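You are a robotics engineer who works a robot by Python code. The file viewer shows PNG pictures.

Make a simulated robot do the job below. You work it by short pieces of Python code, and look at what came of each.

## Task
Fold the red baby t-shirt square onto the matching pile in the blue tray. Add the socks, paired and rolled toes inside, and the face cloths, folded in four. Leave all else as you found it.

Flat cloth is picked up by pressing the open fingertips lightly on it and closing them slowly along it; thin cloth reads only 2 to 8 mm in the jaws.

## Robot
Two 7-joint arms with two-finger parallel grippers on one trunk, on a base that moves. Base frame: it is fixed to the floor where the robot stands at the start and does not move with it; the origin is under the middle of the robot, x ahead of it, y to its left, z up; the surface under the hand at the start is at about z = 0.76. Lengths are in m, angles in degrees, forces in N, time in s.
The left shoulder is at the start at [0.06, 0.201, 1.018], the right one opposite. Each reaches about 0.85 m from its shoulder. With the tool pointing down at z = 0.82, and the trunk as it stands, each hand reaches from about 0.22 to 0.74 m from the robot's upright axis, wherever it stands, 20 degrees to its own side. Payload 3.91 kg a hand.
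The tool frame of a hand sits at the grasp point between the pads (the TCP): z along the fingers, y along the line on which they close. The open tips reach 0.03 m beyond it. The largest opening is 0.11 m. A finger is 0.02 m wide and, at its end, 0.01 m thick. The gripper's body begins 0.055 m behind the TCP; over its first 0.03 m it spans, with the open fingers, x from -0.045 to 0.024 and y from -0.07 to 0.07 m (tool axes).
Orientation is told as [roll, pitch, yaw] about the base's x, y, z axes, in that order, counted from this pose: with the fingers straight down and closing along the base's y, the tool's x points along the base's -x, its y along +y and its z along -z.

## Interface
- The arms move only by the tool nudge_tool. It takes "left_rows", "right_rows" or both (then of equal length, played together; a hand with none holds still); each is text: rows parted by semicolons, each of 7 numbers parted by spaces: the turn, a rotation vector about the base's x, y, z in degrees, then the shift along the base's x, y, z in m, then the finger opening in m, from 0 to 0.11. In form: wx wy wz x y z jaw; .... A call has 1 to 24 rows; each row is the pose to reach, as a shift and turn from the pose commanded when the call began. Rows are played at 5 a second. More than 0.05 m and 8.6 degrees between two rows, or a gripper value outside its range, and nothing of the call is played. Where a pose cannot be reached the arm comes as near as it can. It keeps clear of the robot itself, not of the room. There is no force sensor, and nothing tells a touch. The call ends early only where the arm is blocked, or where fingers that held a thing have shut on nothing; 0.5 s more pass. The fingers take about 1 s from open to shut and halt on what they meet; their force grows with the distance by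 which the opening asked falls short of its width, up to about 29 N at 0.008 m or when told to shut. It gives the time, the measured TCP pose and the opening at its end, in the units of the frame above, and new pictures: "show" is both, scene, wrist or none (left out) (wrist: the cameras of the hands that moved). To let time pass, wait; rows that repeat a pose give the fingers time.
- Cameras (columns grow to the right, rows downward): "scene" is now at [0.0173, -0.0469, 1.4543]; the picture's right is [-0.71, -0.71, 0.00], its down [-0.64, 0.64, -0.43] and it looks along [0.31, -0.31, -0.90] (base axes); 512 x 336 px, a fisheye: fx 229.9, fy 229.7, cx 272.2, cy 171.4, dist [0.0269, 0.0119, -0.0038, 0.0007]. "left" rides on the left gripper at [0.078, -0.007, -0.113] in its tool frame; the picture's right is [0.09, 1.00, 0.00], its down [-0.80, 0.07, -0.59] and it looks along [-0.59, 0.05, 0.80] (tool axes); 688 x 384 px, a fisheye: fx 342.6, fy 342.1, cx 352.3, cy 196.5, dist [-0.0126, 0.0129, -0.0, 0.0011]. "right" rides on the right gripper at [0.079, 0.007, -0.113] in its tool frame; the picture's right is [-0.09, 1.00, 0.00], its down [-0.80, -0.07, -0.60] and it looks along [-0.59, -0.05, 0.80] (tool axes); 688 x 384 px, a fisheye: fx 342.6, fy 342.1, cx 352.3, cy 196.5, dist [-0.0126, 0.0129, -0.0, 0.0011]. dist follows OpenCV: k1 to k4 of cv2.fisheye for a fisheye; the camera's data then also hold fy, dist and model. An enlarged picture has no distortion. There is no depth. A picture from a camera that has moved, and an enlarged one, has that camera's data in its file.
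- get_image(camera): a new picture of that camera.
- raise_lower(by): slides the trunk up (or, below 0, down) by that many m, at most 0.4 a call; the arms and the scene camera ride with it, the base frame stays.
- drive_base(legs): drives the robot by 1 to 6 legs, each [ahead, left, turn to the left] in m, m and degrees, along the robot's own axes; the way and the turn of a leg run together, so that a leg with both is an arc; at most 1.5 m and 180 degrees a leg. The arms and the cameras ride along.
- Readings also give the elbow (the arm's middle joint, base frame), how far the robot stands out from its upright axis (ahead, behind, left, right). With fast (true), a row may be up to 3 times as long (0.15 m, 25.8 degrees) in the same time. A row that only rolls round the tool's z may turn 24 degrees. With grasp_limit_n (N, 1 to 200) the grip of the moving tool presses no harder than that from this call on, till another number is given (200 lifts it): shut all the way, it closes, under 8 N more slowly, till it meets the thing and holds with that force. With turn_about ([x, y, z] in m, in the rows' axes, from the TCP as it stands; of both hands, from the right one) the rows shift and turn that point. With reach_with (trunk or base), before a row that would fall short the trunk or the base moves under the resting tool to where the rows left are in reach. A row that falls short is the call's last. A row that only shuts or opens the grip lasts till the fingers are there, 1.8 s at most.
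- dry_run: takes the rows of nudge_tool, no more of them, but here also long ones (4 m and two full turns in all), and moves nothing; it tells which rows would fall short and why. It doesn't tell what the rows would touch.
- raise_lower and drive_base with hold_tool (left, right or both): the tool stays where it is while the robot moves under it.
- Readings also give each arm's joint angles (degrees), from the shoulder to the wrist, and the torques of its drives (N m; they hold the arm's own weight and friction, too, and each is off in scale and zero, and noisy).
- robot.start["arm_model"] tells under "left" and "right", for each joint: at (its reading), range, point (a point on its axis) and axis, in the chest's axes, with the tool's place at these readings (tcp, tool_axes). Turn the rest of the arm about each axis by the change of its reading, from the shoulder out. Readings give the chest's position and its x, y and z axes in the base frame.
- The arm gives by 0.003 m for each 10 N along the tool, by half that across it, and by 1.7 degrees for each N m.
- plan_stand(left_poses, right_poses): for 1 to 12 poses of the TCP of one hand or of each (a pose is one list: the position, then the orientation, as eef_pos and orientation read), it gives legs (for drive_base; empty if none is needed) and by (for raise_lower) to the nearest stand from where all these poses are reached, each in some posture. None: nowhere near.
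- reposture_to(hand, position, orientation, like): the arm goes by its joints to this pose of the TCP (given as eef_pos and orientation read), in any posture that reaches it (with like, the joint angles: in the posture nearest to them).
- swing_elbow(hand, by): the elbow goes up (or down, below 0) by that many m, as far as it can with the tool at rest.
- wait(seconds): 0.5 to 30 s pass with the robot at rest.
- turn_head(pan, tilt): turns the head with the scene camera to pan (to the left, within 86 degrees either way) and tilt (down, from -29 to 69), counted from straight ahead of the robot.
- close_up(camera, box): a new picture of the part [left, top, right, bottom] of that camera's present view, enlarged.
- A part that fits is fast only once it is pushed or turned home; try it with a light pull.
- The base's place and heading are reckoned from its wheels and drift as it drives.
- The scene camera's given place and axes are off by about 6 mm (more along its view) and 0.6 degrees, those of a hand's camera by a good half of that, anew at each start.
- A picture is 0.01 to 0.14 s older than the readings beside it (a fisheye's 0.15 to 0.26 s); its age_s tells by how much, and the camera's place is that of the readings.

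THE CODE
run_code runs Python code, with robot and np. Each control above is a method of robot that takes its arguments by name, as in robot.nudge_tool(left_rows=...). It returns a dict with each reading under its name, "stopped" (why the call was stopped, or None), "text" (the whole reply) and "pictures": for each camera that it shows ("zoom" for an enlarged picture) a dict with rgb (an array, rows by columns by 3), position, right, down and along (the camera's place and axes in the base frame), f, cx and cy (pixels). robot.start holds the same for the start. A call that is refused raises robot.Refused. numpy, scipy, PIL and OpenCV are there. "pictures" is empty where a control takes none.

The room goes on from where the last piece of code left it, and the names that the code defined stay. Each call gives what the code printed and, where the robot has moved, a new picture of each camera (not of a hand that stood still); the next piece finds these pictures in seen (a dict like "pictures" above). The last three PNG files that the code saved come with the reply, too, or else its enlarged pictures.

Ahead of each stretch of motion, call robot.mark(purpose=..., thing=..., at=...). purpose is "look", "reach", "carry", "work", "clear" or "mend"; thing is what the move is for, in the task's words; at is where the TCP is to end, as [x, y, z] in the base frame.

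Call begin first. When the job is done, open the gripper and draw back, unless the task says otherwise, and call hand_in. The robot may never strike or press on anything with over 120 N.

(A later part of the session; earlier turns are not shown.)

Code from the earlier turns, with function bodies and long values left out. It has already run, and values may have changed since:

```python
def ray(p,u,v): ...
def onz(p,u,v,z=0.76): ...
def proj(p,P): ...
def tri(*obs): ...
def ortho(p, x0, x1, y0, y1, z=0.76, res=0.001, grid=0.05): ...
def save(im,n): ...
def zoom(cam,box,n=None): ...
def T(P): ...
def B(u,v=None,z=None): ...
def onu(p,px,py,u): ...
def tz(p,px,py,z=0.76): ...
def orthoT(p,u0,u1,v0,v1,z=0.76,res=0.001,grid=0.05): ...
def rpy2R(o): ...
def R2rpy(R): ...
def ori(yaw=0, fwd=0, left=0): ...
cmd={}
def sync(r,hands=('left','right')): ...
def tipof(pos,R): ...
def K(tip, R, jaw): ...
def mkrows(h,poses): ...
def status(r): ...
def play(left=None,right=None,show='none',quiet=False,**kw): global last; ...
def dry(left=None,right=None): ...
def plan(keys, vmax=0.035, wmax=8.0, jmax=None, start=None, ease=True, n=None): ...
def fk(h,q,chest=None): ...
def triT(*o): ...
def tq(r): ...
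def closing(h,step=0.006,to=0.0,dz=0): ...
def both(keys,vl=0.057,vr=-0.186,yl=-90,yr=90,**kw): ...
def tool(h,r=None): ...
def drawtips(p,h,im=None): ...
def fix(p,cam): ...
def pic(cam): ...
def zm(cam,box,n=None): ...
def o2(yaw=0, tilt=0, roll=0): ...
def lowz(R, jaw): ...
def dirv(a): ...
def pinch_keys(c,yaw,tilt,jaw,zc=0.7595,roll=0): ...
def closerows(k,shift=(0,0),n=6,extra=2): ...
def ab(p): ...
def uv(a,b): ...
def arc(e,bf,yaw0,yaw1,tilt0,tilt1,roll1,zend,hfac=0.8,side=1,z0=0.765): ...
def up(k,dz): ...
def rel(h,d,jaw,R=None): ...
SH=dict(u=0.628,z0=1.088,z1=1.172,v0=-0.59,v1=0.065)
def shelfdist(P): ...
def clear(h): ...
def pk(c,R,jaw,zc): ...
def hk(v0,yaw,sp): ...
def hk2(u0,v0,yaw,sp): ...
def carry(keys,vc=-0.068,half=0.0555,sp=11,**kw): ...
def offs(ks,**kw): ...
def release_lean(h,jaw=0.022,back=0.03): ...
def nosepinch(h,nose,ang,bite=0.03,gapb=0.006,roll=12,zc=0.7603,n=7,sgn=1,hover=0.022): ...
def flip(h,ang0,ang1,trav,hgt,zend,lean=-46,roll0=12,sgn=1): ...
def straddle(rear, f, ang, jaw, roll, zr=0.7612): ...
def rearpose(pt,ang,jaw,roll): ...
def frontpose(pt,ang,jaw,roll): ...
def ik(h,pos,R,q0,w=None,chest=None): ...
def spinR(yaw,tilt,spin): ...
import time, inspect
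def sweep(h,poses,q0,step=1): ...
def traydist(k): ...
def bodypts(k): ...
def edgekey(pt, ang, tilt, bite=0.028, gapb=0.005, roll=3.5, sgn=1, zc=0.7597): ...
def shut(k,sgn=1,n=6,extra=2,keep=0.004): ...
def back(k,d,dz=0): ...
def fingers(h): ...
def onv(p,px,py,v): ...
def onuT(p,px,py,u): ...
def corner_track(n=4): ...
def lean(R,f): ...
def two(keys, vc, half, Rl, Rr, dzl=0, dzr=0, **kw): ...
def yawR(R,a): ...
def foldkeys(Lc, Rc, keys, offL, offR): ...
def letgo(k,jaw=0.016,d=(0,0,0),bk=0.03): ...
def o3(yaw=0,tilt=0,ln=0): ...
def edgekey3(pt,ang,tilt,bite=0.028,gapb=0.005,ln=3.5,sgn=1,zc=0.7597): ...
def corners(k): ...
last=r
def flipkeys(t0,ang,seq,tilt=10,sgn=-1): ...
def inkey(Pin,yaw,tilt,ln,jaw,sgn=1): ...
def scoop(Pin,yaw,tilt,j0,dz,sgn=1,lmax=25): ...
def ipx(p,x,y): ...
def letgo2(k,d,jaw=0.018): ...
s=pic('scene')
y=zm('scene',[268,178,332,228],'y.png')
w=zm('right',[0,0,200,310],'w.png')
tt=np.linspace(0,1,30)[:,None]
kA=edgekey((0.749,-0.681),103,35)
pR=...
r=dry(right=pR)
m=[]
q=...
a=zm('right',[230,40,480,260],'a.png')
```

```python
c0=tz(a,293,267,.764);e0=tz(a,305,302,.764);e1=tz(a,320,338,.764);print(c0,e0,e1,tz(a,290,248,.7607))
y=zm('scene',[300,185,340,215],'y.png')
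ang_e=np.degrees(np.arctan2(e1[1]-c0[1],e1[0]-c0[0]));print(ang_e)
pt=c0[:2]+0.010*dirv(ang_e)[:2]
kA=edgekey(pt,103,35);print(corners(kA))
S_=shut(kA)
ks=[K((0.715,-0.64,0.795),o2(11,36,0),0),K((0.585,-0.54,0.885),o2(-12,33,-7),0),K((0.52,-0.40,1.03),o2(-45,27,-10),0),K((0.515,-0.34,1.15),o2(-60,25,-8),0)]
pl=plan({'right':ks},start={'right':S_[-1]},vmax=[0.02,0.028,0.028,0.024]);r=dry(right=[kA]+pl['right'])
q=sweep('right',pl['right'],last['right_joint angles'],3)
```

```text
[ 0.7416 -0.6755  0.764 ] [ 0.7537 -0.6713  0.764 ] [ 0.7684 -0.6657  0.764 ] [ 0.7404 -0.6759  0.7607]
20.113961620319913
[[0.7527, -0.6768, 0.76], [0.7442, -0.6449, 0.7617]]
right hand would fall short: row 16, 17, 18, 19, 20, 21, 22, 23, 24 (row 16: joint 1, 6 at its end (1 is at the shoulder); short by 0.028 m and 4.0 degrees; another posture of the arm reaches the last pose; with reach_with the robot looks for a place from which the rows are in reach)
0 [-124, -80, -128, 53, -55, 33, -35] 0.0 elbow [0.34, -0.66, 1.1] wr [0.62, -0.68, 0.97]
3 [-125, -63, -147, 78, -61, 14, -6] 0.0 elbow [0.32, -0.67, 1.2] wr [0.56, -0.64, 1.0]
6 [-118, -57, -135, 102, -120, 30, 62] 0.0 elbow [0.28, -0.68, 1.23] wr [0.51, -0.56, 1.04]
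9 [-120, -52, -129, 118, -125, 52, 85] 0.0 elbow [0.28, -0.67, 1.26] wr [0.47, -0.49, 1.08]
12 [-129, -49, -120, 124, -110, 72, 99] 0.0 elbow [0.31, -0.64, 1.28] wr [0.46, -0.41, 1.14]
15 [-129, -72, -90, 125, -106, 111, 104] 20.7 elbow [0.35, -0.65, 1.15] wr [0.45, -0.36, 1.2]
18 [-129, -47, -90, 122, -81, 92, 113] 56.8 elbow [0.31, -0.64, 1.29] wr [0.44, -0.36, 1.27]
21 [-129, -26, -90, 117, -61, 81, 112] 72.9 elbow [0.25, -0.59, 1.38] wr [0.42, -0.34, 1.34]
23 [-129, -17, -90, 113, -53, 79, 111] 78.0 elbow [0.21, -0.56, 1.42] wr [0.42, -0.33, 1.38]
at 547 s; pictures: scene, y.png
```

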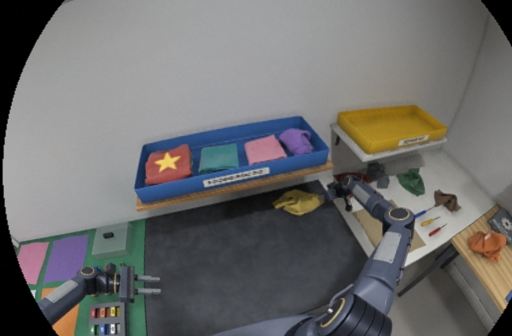

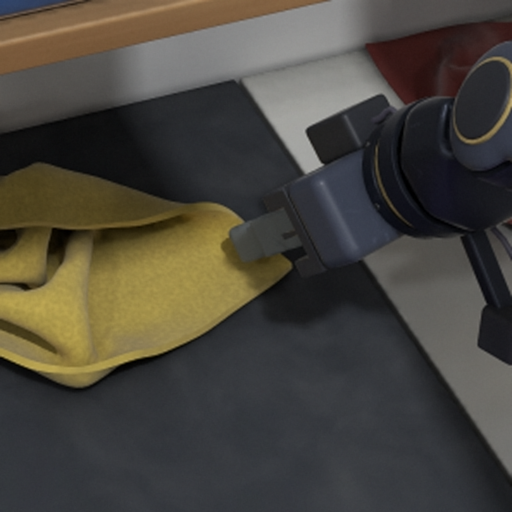

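```python
print(tz(y,292,266,.763),triT((y,292,266),(a,292,258)))
kA=edgekey(c0[:2]+0.010*dirv(18)[:2],104,35);S_=shut(kA)
def trial(ks,vm):
    pl=plan({'right':ks},start={'right':S_[-1]},vmax=vm);print(len(pl['right']));r=dry(right=[kA]+pl['right']);return pl,r
pl,r=trial([K((0.715,-0.645,0.795),o2(12,36,0),0),K((0.585,-0.59,0.885),o2(2,34,-7),0),K((0.52,-0.53,1.05),o2(-12,30,-10),0),K((0.515,-0.47,1.17),o2(-32,27,-9),0),K((0.515,-0.36,1.16),o2(-60,25,-8),0)],[0.02,0.028,0.028,0.028,0.024])
print({k:v for k,v in r.items() if k not in('pictures',)})
pl,r=trial([K((0.715,-0.645,0.795),o2(12,36,0),0),K((0.585,-0.59,0.885),o2(-10,34,-7),0),K((0.52,-0.52,1.03),o2(-42,28,-10),0),K((0.515,-0.47,1.15),o2(-60,25,-8),0)],[0.02,0.028,0.028,0.024])
pl,r=trial([K((0.715,-0.645,0.795),o2(12,36,0),0),K((0.585,-0.59,0.885),o2(2,30,-7),0),K((0.52,-0.50,1.03),o2(-10,12,-10),0),K((0.50,-0.42,1.15),o2(-20,5,-10),0)],[0.02,0.028,0.028,0.024])
```

```text
[ 0.7423 -0.6814  0.763 ] (array([ 0.7375, -0.6776,  0.7669]), [0.002, 0.002])
26
every row is in reach
{'stopped': None, 'text': 'every row is in reach', 'every row is in reach': ''}
22
right hand would fall short: row 21, 22, 23 (row 21: joint 1 at its end (1 is at the shoulder); short by 0.005 m and 1.0 degrees; another posture of the arm reaches the last pose; with reach_with the robot looks for a place from which the rows are in reach)
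23
right hand would fall short: row 23, 24 (row 23: joint 1 at its end (1 is at the shoulder); short by 0.013 m and 1.0 degrees; another posture of the arm reaches the last pose; with reach_with the robot looks for a place from which the rows are in reach)
at 547 s; pictures: scene
```

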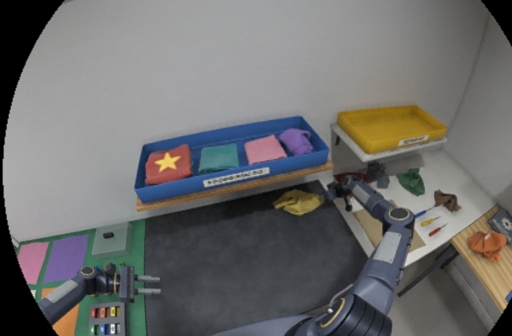

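```python
kA=edgekey(c0[:2]+0.009*dirv(18)[:2]+[0,-0.001],104,35);S_=shut(kA)
r=play(right=plan({'right':[kA]},vmax=0.006,ease=False)['right']+S_)
b=zm('right',[270,80,450,240],'b.png')
if last['right_finger_gap']>0.0025:
    ks=[K((0.715,-0.645,0.795),o2(12,36,0),0),K((0.585,-0.59,0.885),o2(2,34,-7),0),K((0.52,-0.53,1.05),o2(-12,30,-10),0),K((0.515,-0.47,1.17),o2(-32,27,-9),0),K((0.515,-0.36,1.155),o2(-58,25,-8),0)]
    pR=plan({'right':ks},vmax=[0.02,0.028,0.028,0.028,0.022])['right']
    pL=plan({'left':[K((0.47,-0.10,0.95),o2(92,-88),0.036)]},vmax=0.02,wmax=4)['left']
    pL=[cmd['left']]*(len(pR)-len(pL))+pL
    r=dry(left=pL,right=pR)
    if 'every row' in r['text']:
        robot.mark(purpose='work',thing='yellow face cloth: draw out and let hang by a corner',at=pR[-1][0].tolist())
        r=play(left=pL,right=pR);time.sleep(2.3)
        a=zm('scene',[210,170,330,290],'a.png')
```

```text
t=549.1 stopped=None
 left tip [0.4693 0.0602 0.8998] err [-0.7  0.2 -0.2] rot 0.3 gap 0.0304 elbow [0.23 0.34 1.2 ] q [ 76  60  49 100  -9  60  62]
 right tip [ 0.7515 -0.6509  0.7682] err [-0.5 -2.4  1. ] rot 0.1 gap 0.0056 elbow [ 0.34 -0.66  1.09] q [-124  -82 -126   48  -53   37  -40]
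right hand would fall short: row 21, 22, 23, 24 (row 21: joint 1 at its end (1 is at the shoulder); short by 0.033 m and 8.0 degrees; another posture of the arm reaches the last pose; with reach_with the robot looks for a place from which the rows are in reach)
at 549 s; pictures: scene, right, b.png
```

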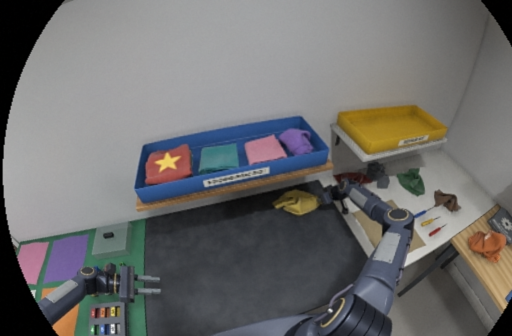

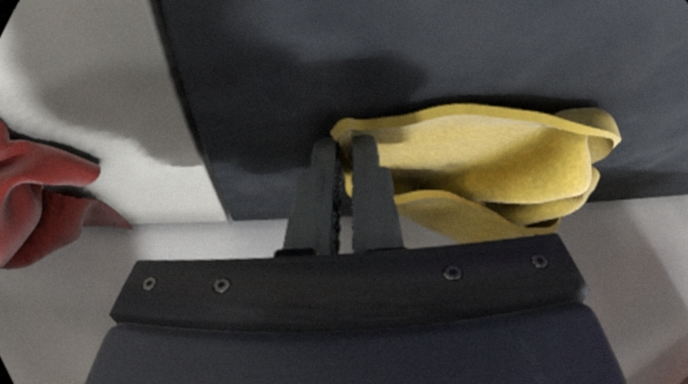

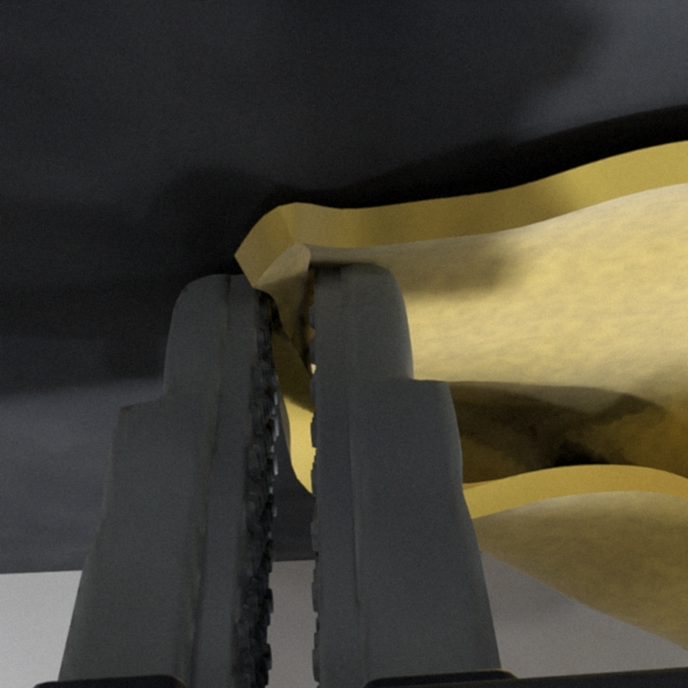

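```python
b=zm('right',[310,105,390,205],'b.png'); y3=zm('scene',[300,185,340,215],'y.png')
print(fingers('right'))
print(tz(y3,78,387,.764),tz(y,78,387,.764))
```

```text
[array([ 0.7443, -0.6555,  0.7623]), array([ 0.7428, -0.6502,  0.7626])]
[ 0.7019 -0.5309  0.764 ] [ 0.7019 -0.531   0.764 ]
at 549 s; pictures: b.png, y.png
```

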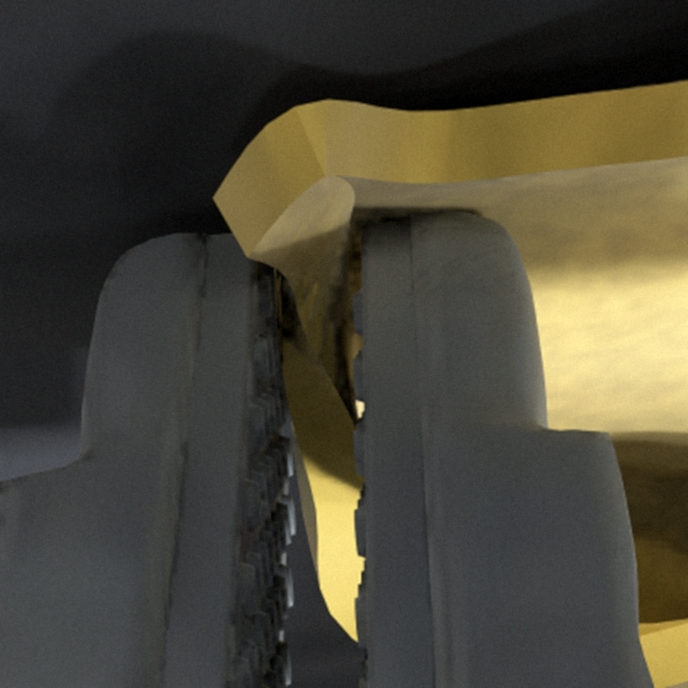

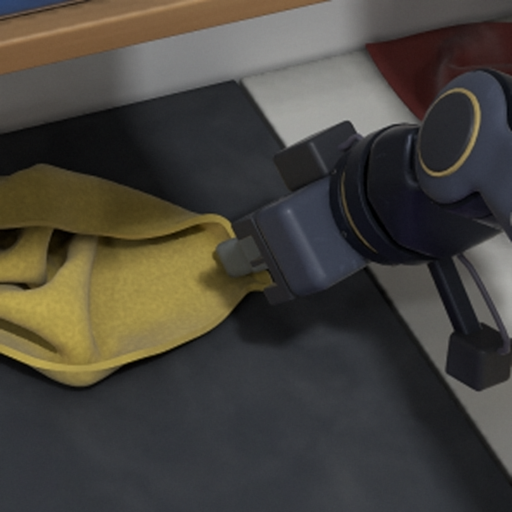

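```python
def trial(ks,vm):
    pl=plan({'right':ks},vmax=vm);print(len(pl['right']),end=' ');r=dry(right=pl['right']);return pl,r
base=[K((0.712,-0.645,0.795),o2(12,36,0),0),K((0.585,-0.61,0.885),o2(8,35,-6),0),K((0.525,-0.56,1.05),o2(2,33,-8),0)]
for mid,end in [(((0.53,-0.50,1.19),o2(-4,32,-8)),((0.515,-0.36,1.155),o2(-45,25,-8))),
                (((0.52,-0.49,1.18),o2(-10,30,-8)),((0.515,-0.36,1.155),o2(-45,25,-8))),
                (((0.52,-0.48,1.16),o2(-10,30,-8)),((0.515,-0.36,1.155),o2(-58,25,-8))),
                (((0.53,-0.50,1.19),o2(-4,32,-8)),((0.515,-0.36,1.155),o2(-58,25,-8)))]:
    pl,r=trial(base+[K(*mid,0),K(*end,0)],[0.02,0.028,0.03,0.03,0.022])
```

```text
28 every row is in reach
27 every row is in reach
26 every row is in reach
28 every row is in reach
at 549 s; pictures: scene
```

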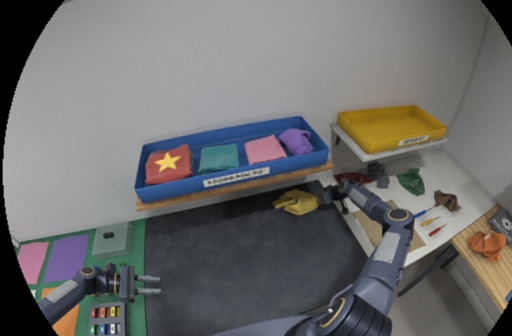

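```python
pR=plan({'right':base+[K((0.52,-0.49,1.175),o2(-8,31,-8),0),K((0.515,-0.36,1.155),o2(-54,25,-8),0)]},vmax=[0.02,0.028,0.03,0.03,0.022])['right']
pL=plan({'left':[K((0.47,-0.10,0.95),o2(92,-88),0.036)]},vmax=0.02,wmax=4)['left']
pL=[cmd['left']]*(len(pR)-len(pL))+pL
r=dry(left=pL,right=pR)
if 'every row' in r['text']:
    robot.mark(purpose='work',thing='yellow face cloth: draw out and let hang by a corner',at=pR[-1][0].tolist())
    r=play(left=pL,right=pR);time.sleep(2.3)
    a=zm('scene',[210,170,330,290],'a.png')
```

```text
every row is in reach
t=555.5 stopped=None
 left tip [ 0.4692 -0.0994  0.9501] err [-0.9  0.6 -0. ] rot 0.3 gap 0.0364 elbow [0.26 0.34 1.08] q [ 73  81  55 110   0  47  59]
 right tip [ 0.5145 -0.3603  1.1545] err [-0.6 -0.3 -0.5] rot 0.3 gap 0.0028 elbow [ 0.2  -0.36  1.47] q [-70  26 -52 100 -26  72  84]
at 558 s; pictures: scene, right, left, a.png
```

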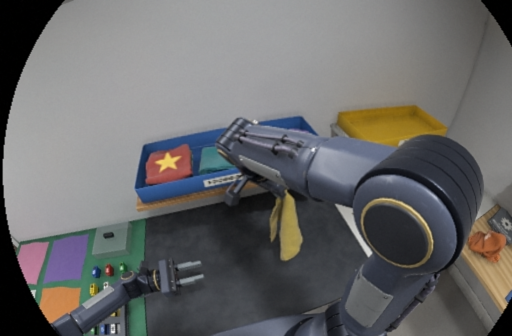

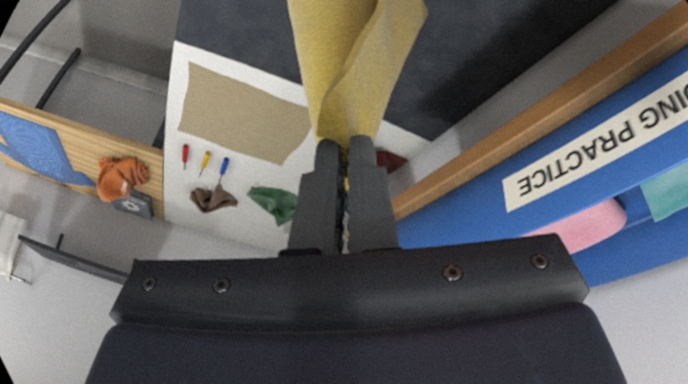

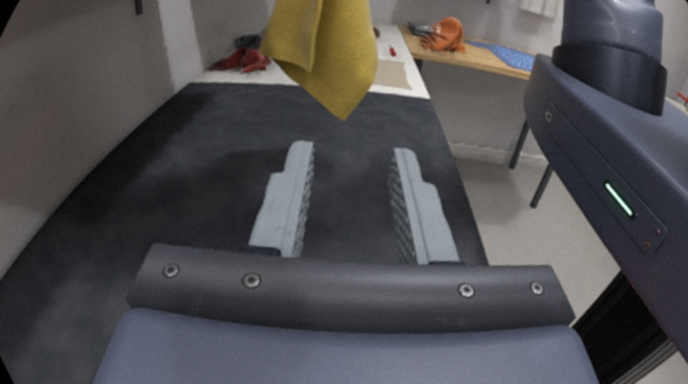

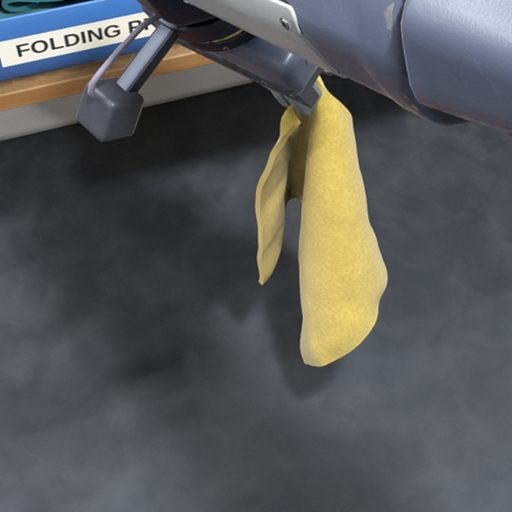

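```python
a=zm('scene',[245,180,325,270],'a.png');b=zm('left',[235,0,405,140],'b.png');c=zm('right',[260,0,450,210],'c.png')
```

```text
at 559 s; pictures: a.png, b.png, c.png
```

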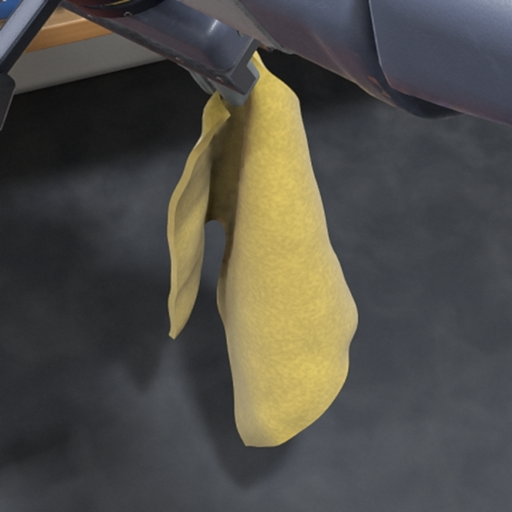

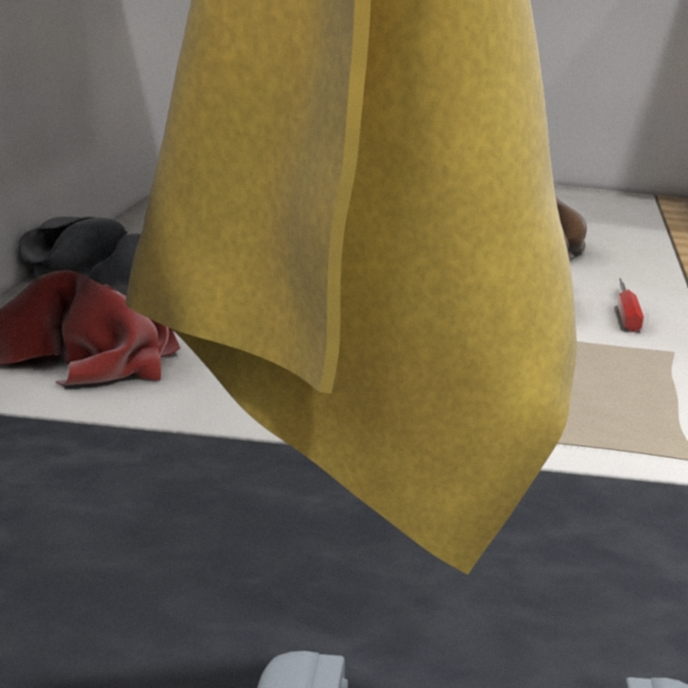

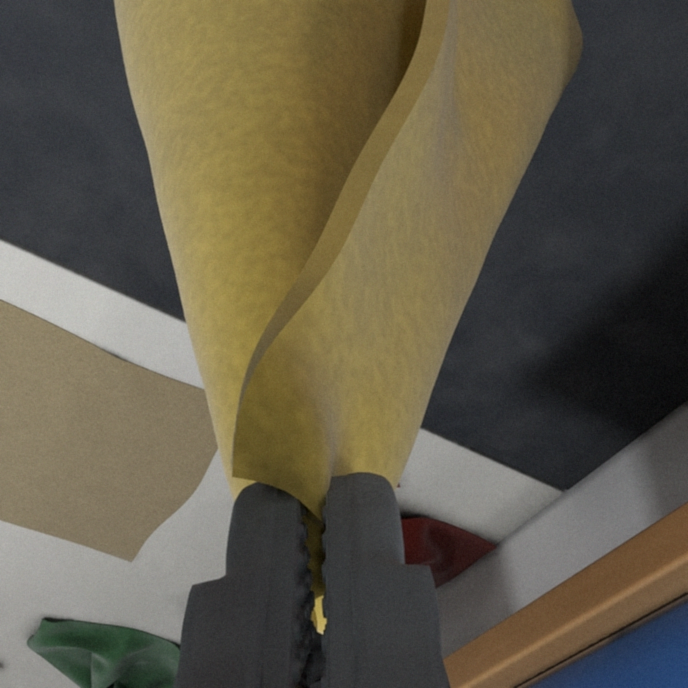

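```python
D,e=triT((a,173,338),(b,329,391));print('D',D,e)
print('C',triT((a,248,445),(b,468,572)))
print('held corner',triT((a,229,114),(c,234,476)),fingers('right'))
for p_ in ((205,222),(212,220),(203,260),(196,300)):
    print(p_,triT((a,*p_),(b,130,303)))
# points of the lower edge of the flap
for pa in ((196,300),(203,260),(204,235)):
    best=min(((triT((a,*pa),(b,x,np.interp(x,[130,175,250,290,329],[303,330,352,372,391])))[1][0],x) for x in range(130,330,4)))
    x=best[1];print(pa,x,triT((a,*pa),(b,x,np.interp(x,[130,175,250,290,329],[303,330,352,372,391]))))
# side edge
for pb in ((336,270),(350,170),(362,20)):
    best=min(((triT((a,np.interp(yy,[100,150,200,250,300,338],[212,192,173,171,172,173]),yy),(b,*pb))[1][0],yy) for yy in range(100,338,3)))
    yy=best[1];print(pb,yy,triT((a,np.interp(yy,[100,150,200,250,300,338],[212,192,173,171,172,173]),yy),(b,*pb)))
```

```text
D [ 0.525  -0.3347  0.9189] [0.0011, 0.0011]
C (array([ 0.4776, -0.3699,  0.8471]), [0.0008, 0.0008])
held corner (array([ 0.498 , -0.3551,  1.1565]), [0.0015, 0.0015]) [array([ 0.508 , -0.3538,  1.1504]), array([ 0.5103, -0.3523,  1.1501])]
(205, 222) (array([ 0.5976, -0.3807,  0.9258]), [0.0004, 0.0004])
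(212, 220) (array([ 0.599 , -0.3862,  0.9242]), [0.0001, 0.0001])
(203, 260) (array([ 0.5844, -0.3703,  0.9232]), [0.0109, 0.0109])
(196, 300) (array([ 0.5702, -0.3558,  0.9226]), [0.0217, 0.0217])
(196, 300) 266 (array([ 0.5476, -0.3573,  0.9188]), [0.0001, 0.0001])
(203, 260) 194 (array([ 0.5739, -0.371 ,  0.92  ]), [0.0001, 0.0001])
(204, 235) 150 (array([ 0.5899, -0.3773,  0.9234]), [0.0, 0.0])
(336, 270) 316 (array([ 0.5218, -0.333 ,  0.9532]), [0.0004, 0.0004])
(350, 170) 298 (array([ 0.5181, -0.3317,  0.9792]), [0.0004, 0.0004])
(362, 20) 268 (array([ 0.5159, -0.3308,  1.0136]), [0.0001, 0.0001])
at 559 s; pictures: none, as the robot has not moved
```

```python
R_=o2(130,-90);zv=T(R_[:,2]);tgt=D+zv*0.02+[0,0,0.006];print(zv,tgt)
pl=plan({'left':[K(tgt-zv*0.11+[0.012,0.01,0.006],o2(122,-90),0.036),K(tgt-zv*0.048,R_,0.034)]},vmax=[0.028,0.016],wmax=6);r=dry(**pl)
q=sweep('left',pl['left'],last['left_joint angles'],3)
# the later spread
kl=[K((0.505,-0.275,0.96),o2(115,-68),0),K((0.47,-0.195,0.995),o2(100,-45),0),K((0.44,-0.163,1.02),o2(90,-22),0)]
r2=dry(left=pl['left']+[K(tgt,R_,0)]+plan({'left':kl},start={'left':K(tgt,R_,0)})['left'])
if 'every row' in r['text'] and 'every row' in r2['text']:
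    robot.mark(purpose='reach',thing='yellow face cloth, second corner',at=B(*tgt).tolist())
    r=play(**pl);print(clear('left'))
    a=zm('scene',[235,200,315,280],'a.png');b=zm('left',[270,20,440,190],'b.png')
```

```text
[ 0.6428 -0.766  -0.    ] [ 0.5379 -0.35    0.9249]
every row is in reach
0 [72, 83, 54, 113, 0, 41, 59] 0.0 elbow [0.26, 0.34, 1.07] wr [0.45, 0.11, 0.95]
3 [72, 101, 53, 123, -4, 7, 52] 0.0 elbow [0.26, 0.3, 0.97] wr [0.4, 0.02, 0.94]
6 [68, 118, 48, 125, -33, -18, 69] 0.0 elbow [0.27, 0.23, 0.89] wr [0.35, -0.07, 0.93]
9 [51, 118, 47, 120, -45, -37, 85] 0.0 elbow [0.34, 0.18, 0.91] wr [0.35, -0.13, 0.93]
10 [49, 118, 47, 119, -45, -39, 86] 0.0 elbow [0.35, 0.18, 0.91] wr [0.36, -0.13, 0.93]
every row is in reach
t=562.6 stopped=None
 left tip [ 0.5061 -0.3128  0.9248] err [-1.2  0.4 -0.1] rot 0.4 gap 0.0334 elbow [0.42 0.17 0.99] q [ 36 106  40 119 132  53 -76]
 right tip [ 0.5146 -0.3611  1.155 ] err [-0.5 -1.2 -0. ] rot 0.3 gap 0.0028 elbow [ 0.2  -0.36  1.47] q [-70  26 -52 100 -26  72  83]
0.248
at 563 s; pictures: scene, left, a.png, b.png
```

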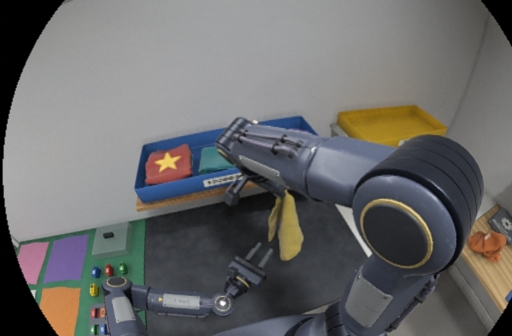

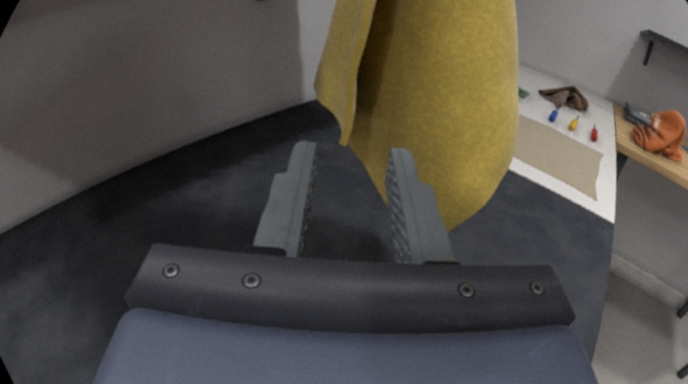

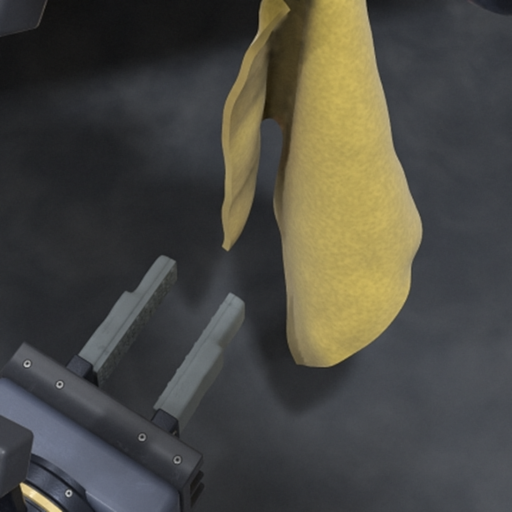

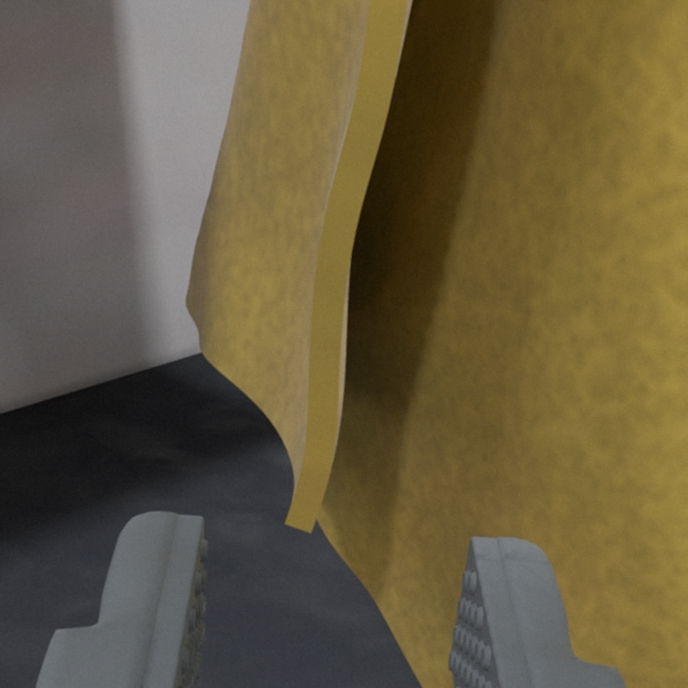

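```python
D,e=triT((a,226,249),(b,299,528));print(D,e)
tgt=D+zv*0.021+[0,0,0.007]
rows=plan({'left':[K(tgt-zv*0.018,R_,0.03),K(tgt-zv*0.004,R_,0.02)]},vmax=0.011,ease=False)['left']+[K(tgt-zv*0.002,R_,0.01),K(tgt,R_,0.0),K(tgt,R_,0.0)]
r=play(left=rows)
b=zm('left',[305,110,405,210],'b.png');a=zm('scene',[245,210,305,270],'a.png')
```

```text
[ 0.5313 -0.3357  0.9169] [0.0002, 0.0002]
t=564.8 stopped=None
 left tip [ 0.5446 -0.352   0.9237] err [-0.  -0.1 -0.2] rot 0.4 gap 0.0028 elbow [0.45 0.13 1.  ] q [ 27 106  44 110 136  52 -71]
 right tip [ 0.5147 -0.3613  1.155 ] err [-0.5 -1.4 -0. ] rot 0.4 gap 0.0028 elbow [ 0.2  -0.36  1.47] q [-70  26 -52 100 -26  72  83]
at 565 s; pictures: scene, left, b.png, a.png
```

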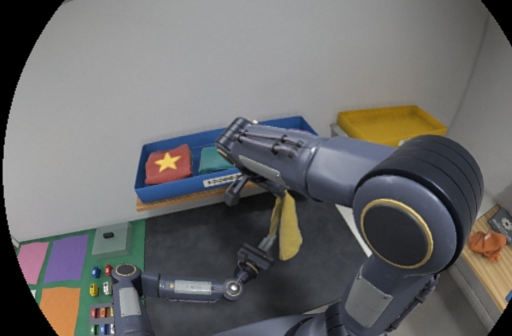

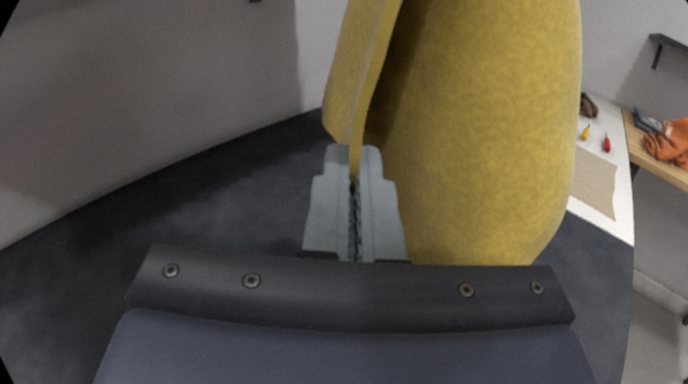

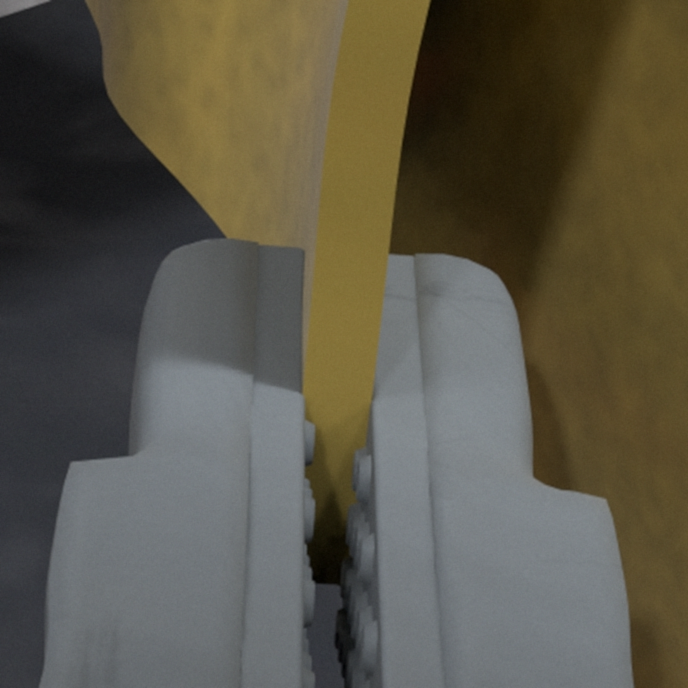

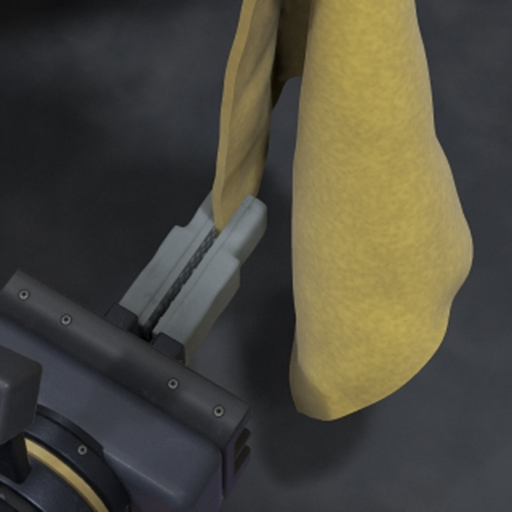

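```python
kr=[K((0.497,-0.385,1.118),o2(-68,-4,-4),0),K((0.466,-0.386,1.06),o2(-82,-36),0),K((0.44,-0.381,1.014),o2(-90,-64),0)]
kl=[K((0.518,-0.245,0.955),o2(115,-68),0),K((0.475,-0.18,0.993),o2(100,-45),0),K((0.44,-0.16,1.02),o2(90,-24),0)]
pl=plan({'left':kl,'right':kr},vmax=0.022,wmax=7.5)
dd=[round(float(np.linalg.norm(tipof(*l[:2])-tipof(*r_[:2]))),3) for l,r_ in zip(pl['left'],pl['right'])];print(dd)
r=dry(**pl)
sweep('right',pl['right'],last['right_joint angles'],4);sweep('left',pl['left'],last['left_joint angles'],4)
# the lay-down after it
pl2=two([(0.456,1.004,3),(0.51,0.975,9),(0.572,0.925,18),(0.612,0.876,26)],-0.27,0.112,o2(90,-23),o2(-90,-65),dzl=0,dzr=-0.006,vmax=0.018,start={h:pl[h][-1] for h in pl})
r2=dry(left=pl['left']+pl2['left'],right=pl['right']+pl2['right'])
```

```text
[0.23, 0.224, 0.221, 0.219, 0.217, 0.216, 0.215, 0.214, 0.214, 0.215, 0.216, 0.217, 0.219, 0.22, 0.221, 0.221]
every row is in reach
0 [-68, 25, -52, 100, -24, 73, 82] 0.0 elbow [0.21, -0.36, 1.47] wr [0.49, -0.28, 1.37]
4 [-55, 21, -52, 99, -8, 73, 72] 0.0 elbow [0.22, -0.4, 1.47] wr [0.51, -0.37, 1.36]
8 [-38, 19, -51, 104, 14, 71, 59] 0.0 elbow [0.24, -0.43, 1.46] wr [0.51, -0.47, 1.31]
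12 [-13, 25, -46, 111, 39, 76, 33] 0.0 elbow [0.29, -0.46, 1.44] wr [0.47, -0.56, 1.2]
15 [3, 35, -41, 114, 51, 85, 18] 0.0 elbow [0.35, -0.49, 1.4] wr [0.44, -0.59, 1.12]
0 [28, 102, 43, 112, 138, 50, -71] 0.0 elbow [0.45, 0.14, 1.02] wr [0.4, -0.15, 0.93]
4 [32, 76, 43, 125, 153, 31, -68] 0.0 elbow [0.43, 0.21, 1.16] wr [0.42, -0.07, 1.02]
8 [32, 51, 45, 128, 161, 3, -62] 0.0 elbow [0.38, 0.22, 1.29] wr [0.44, -0.02, 1.11]
12 [23, 32, 43, 125, 162, -23, -55] 0.0 elbow [0.32, 0.18, 1.38] wr [0.45, -0.03, 1.19]
15 [11, 26, 39, 123, 158, -37, -47] 0.0 elbow [0.3, 0.15, 1.41] wr [0.44, -0.06, 1.24]
every row is in reach
at 565 s; pictures: scene
```

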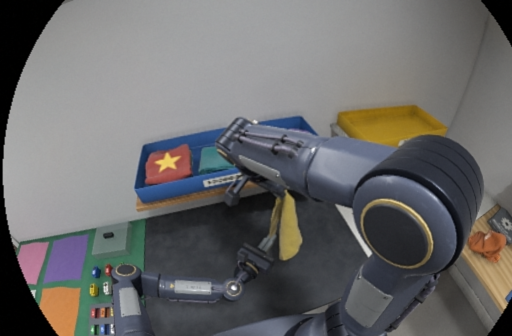

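```python
robot.mark(purpose='work',thing='yellow face cloth: spread by two corners',at=B(0.44,-0.38,1.03).tolist())
r=play(**pl);a=zm('scene',[195,205,315,325],'a.png');c=zm('right',[260,40,440,220],'c.png');b=zm('left',[280,70,430,220],'b.png')
```

```text
t=569.6 stopped=None
 left tip [ 0.4401 -0.1601  1.0202] err [ 0.  -0.   0.2] rot 0.3 gap 0.0028 elbow [0.32 0.19 1.38] q [ 25  33  57 123 142 -42 -33]
 right tip [ 0.4402 -0.3819  1.0133] err [ 0.1 -1.  -0.8] rot 0.3 gap 0.0028 elbow [ 0.34 -0.49  1.4 ] q [  4  34 -40 114  50  84  18]
at 571 s; pictures: scene, right, left, a.png, c.png, b.png
```

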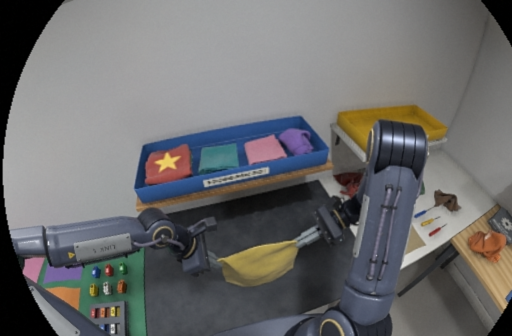

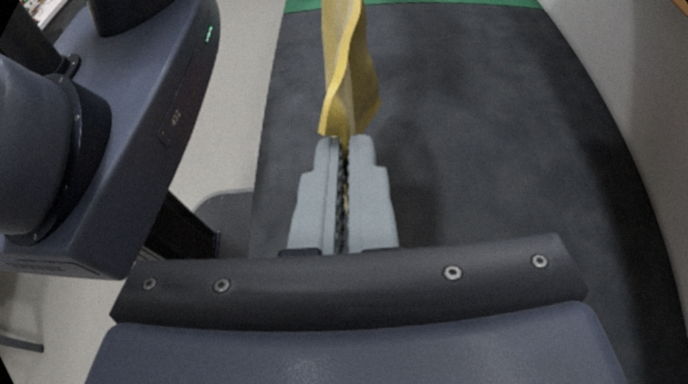

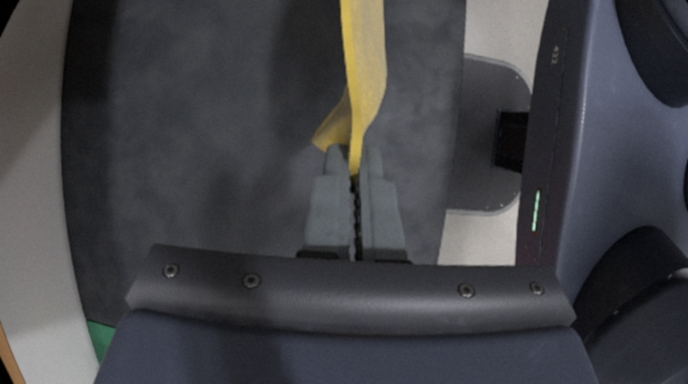

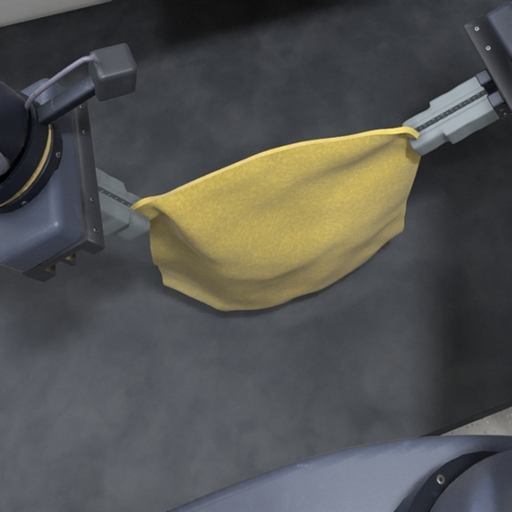

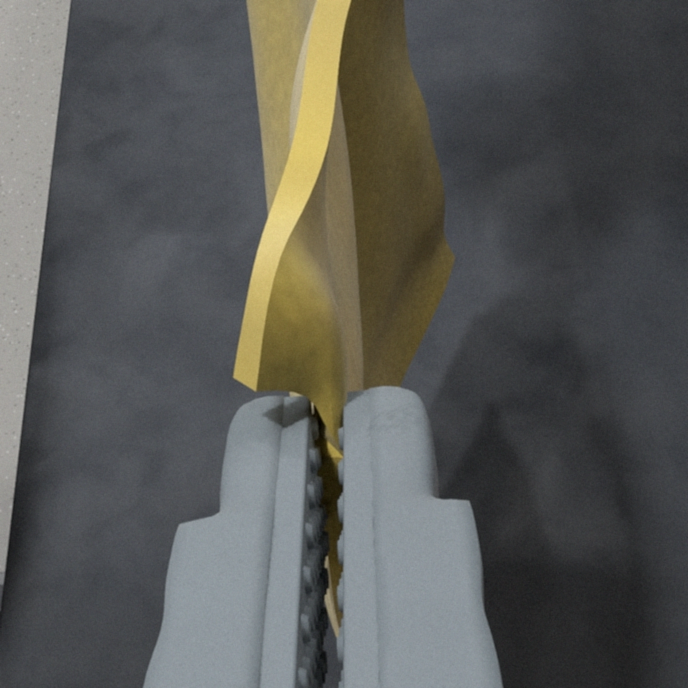

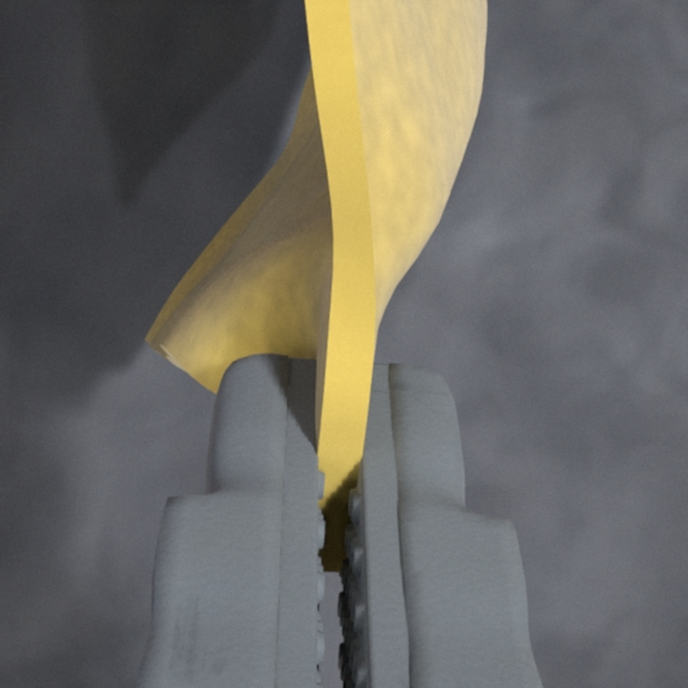

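```python
print('BL',triT((a,163,284),(b,147,340)),'BR',triT((a,404,230),(c,453,258)))
print('TR',triT((a,417,136),(c,245,384)),'TL',triT((a,133,208),(b,333,530)))
print('bottom mid',tz(a,225,311,.79),tz(a,270,307,.79),tz(a,340,278,.79))
print(fingers('right'),fingers('left'))
```

```text
BL (array([ 0.4789, -0.1578,  0.8132]), [0.0003, 0.0003]) BR (array([ 0.4243, -0.351 ,  0.9937]), [0.039, 0.039])
TR (array([ 0.433 , -0.3872,  1.0367]), [0.001, 0.001]) TL (array([ 0.441 , -0.1596,  1.0472]), [0.0031, 0.0031])
bottom mid [ 0.4448 -0.2092  0.79  ] [ 0.4346 -0.2518  0.79  ] [ 0.4388 -0.3256  0.79  ]
[array([ 0.4387, -0.3776,  1.0223]), array([ 0.4415, -0.3776,  1.0223])] [array([ 0.4415, -0.1692,  1.0243]), array([ 0.4387, -0.1692,  1.0243])]
at 571 s; pictures: none, as the robot has not moved
```

```python
print(onuT(a,133,208,0.44),onuT(a,404,230,0.445),onuT(a,404,230,0.455))
ks=[(0.456,1.004,3),(0.51,0.975,9),(0.572,0.925,18),(0.612,0.878,26)]
pl=two(ks,-0.2705,0.111,o2(90,-23),o2(-90,-65),dzl=0,dzr=-0.007,vmax=0.018)
r=dry(**pl)
if 'every row' in r['text']:
    robot.mark(purpose='work',thing='yellow face cloth: lay down and fold in half',at=B(0.61,-0.38,0.89).tolist())
    r=play(**pl);print(clear('left'),clear('right'))
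    a=zm('scene',[195,200,310,315],'a.png')
```

```text
[ 0.44   -0.1628  1.0477] [ 0.445  -0.3942  0.837 ] [ 0.455  -0.4001  0.8114]
every row is in reach
t=575.8 stopped=None
 left tip [ 0.6118 -0.1598  0.8778] err [-0.1 -0.3 -0.1] rot 0.4 gap 0.0028 elbow [0.43 0.13 1.3 ] q [  9  55  23 109  63 -16  16]
 right tip [ 0.611  -0.3827  0.8701] err [-1.2 -1.1 -0.8] rot 0.4 gap 0.0028 elbow [ 0.45 -0.52  1.24] q [ 17  66 -25  81  70  80  -3]
0.111 0.104
at 576 s; pictures: scene, right, left, a.png
```

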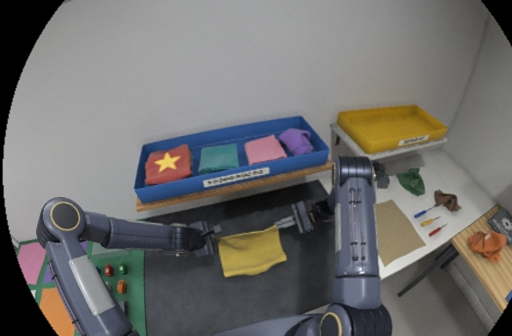

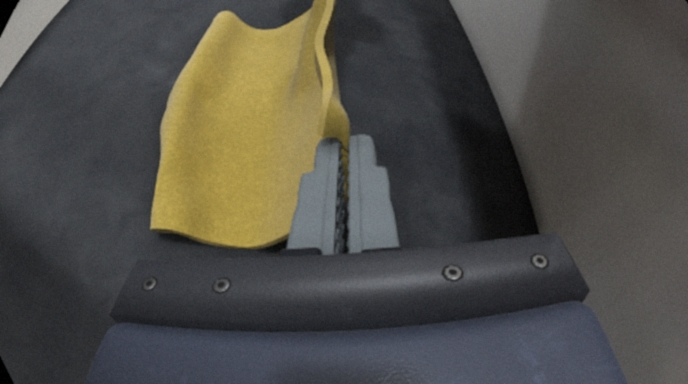

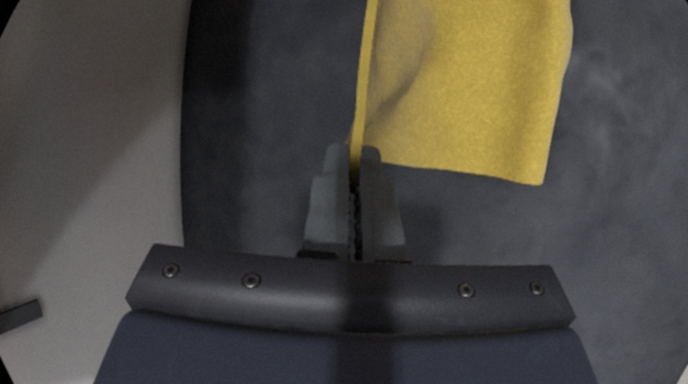

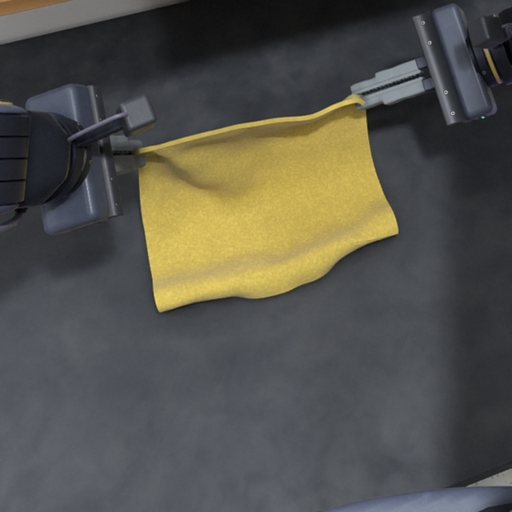

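```python
for p_ in ((160,311),(200,302),(235,297),(265,298),(300,286),(325,274),(340,260),(370,243),(398,233)): print(p_,tz(a,*p_,.766).round(3))
c=zm('right',[130,130,310,280],'c.png');b=zm('left',[440,0,620,200],'b.png');c2=zm('right',[170,0,330,110],'c2.png')
```

```text
(160, 311) [ 0.512 -0.152  0.766]
(200, 302) [ 0.509 -0.19   0.766]
(235, 297) [ 0.502 -0.224  0.766]
(265, 298) [ 0.492 -0.251  0.766]
(300, 286) [ 0.493 -0.287  0.766]
(325, 274) [ 0.496 -0.314  0.766]
(340, 260) [ 0.505 -0.332  0.766]
(370, 243) [ 0.512 -0.367  0.766]
(398, 233) [ 0.513 -0.398  0.766]
at 576 s; pictures: c.png, b.png, c2.png
```

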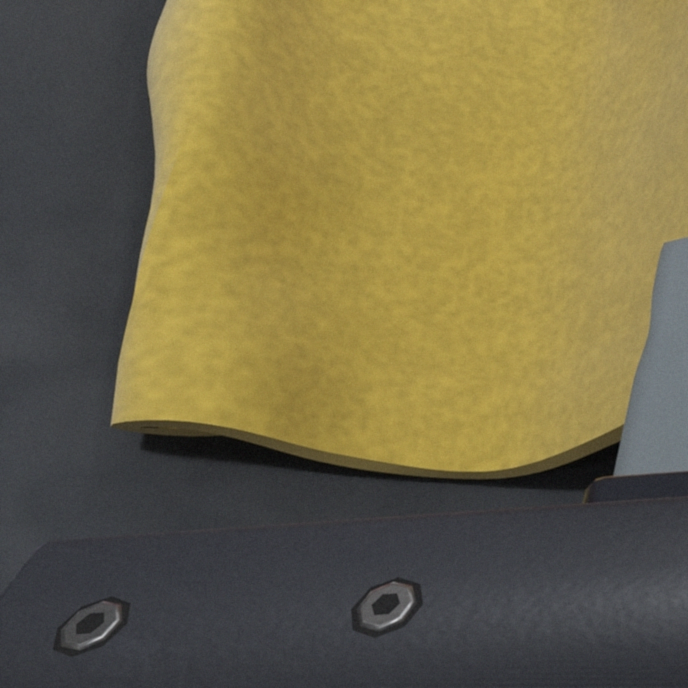

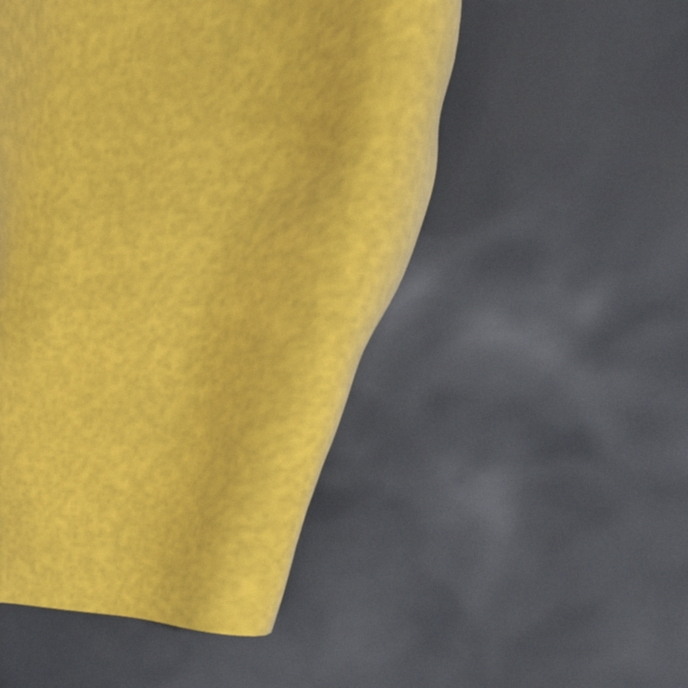

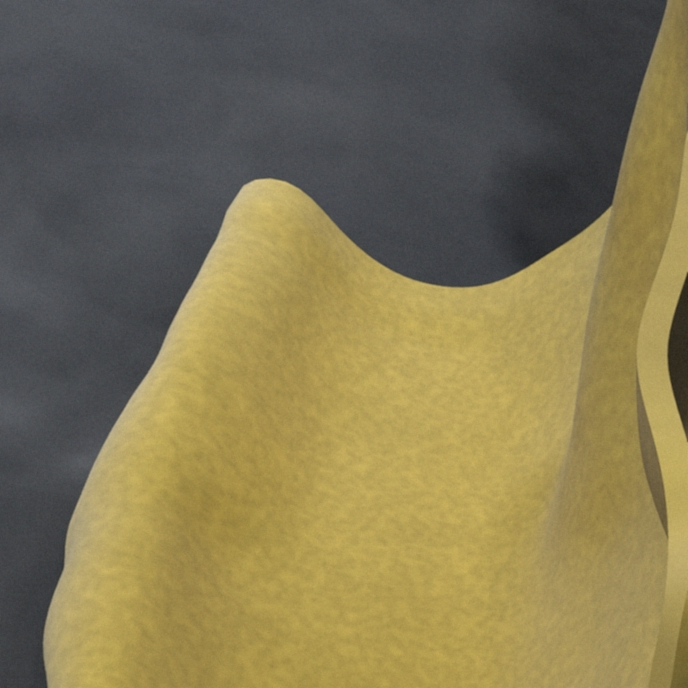

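```python
def clr(pl):
    out={}
    for h in pl:
        q=np.array(last[h+'_joint angles'],float);m=[]
        for k in pl[h]:
            q,e=ik(h,k[0],k[1],q);pts,_,_=fk(h,q);bp=bodypts(k)
            m.append((shelfdist(pts[3]+(pts[5]-pts[3])*tt).min(),shelfdist(np.array([B(*p) for p in bp])).min(),bp[:,2].min()-0.7605))
        out[h]=np.min(m,0).round(3).tolist()
    return out
pl=two([(0.64,0.885,31),(0.668,0.892,36)],-0.2705,0.111,o2(90,-24),o2(-90,-64),dzl=0,dzr=-0.007,vmax=0.012)
r=dry(**pl);print(clr(pl))
```

```text
every row is in reach
{'left': [0.087, 0.035, 0.138], 'right': [0.075, 0.06, 0.076]}
at 576 s; pictures: scene
```

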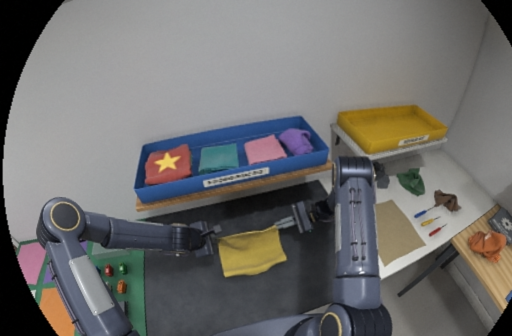

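```python
pl=two([(0.64,0.883,32),(0.668,0.888,38)],-0.2705,0.111,o2(90,-24),o2(-90,-64),dzl=0,dzr=-0.007,vmax=0.011)
r=dry(**pl);print(clr(pl))
if 'every row' in r['text']:
    r=play(**pl);print(clear('left'),clear('right'))
    a=zm('scene',[200,195,310,305],'a.png');c=zm('right',[120,0,400,280],'c.png')
```

```text
every row is in reach
{'left': [0.095, 0.04, 0.131], 'right': [0.075, 0.069, 0.075]}
t=577.9 stopped=None
 left tip [ 0.668  -0.1596  0.8883] err [ 0.  -0.1  0.3] rot 0.2 gap 0.0028 elbow [0.44 0.16 1.25] q [ 18  62  33 105  41 -24  22]
 right tip [ 0.6674 -0.382   0.8808] err [-0.7 -0.5 -0.3] rot 0.3 gap 0.0028 elbow [ 0.45 -0.52  1.23] q [ 18  68 -20  72  73  78  -8]
0.096 0.081
at 578 s; pictures: scene, right, left, a.png, c.png
```

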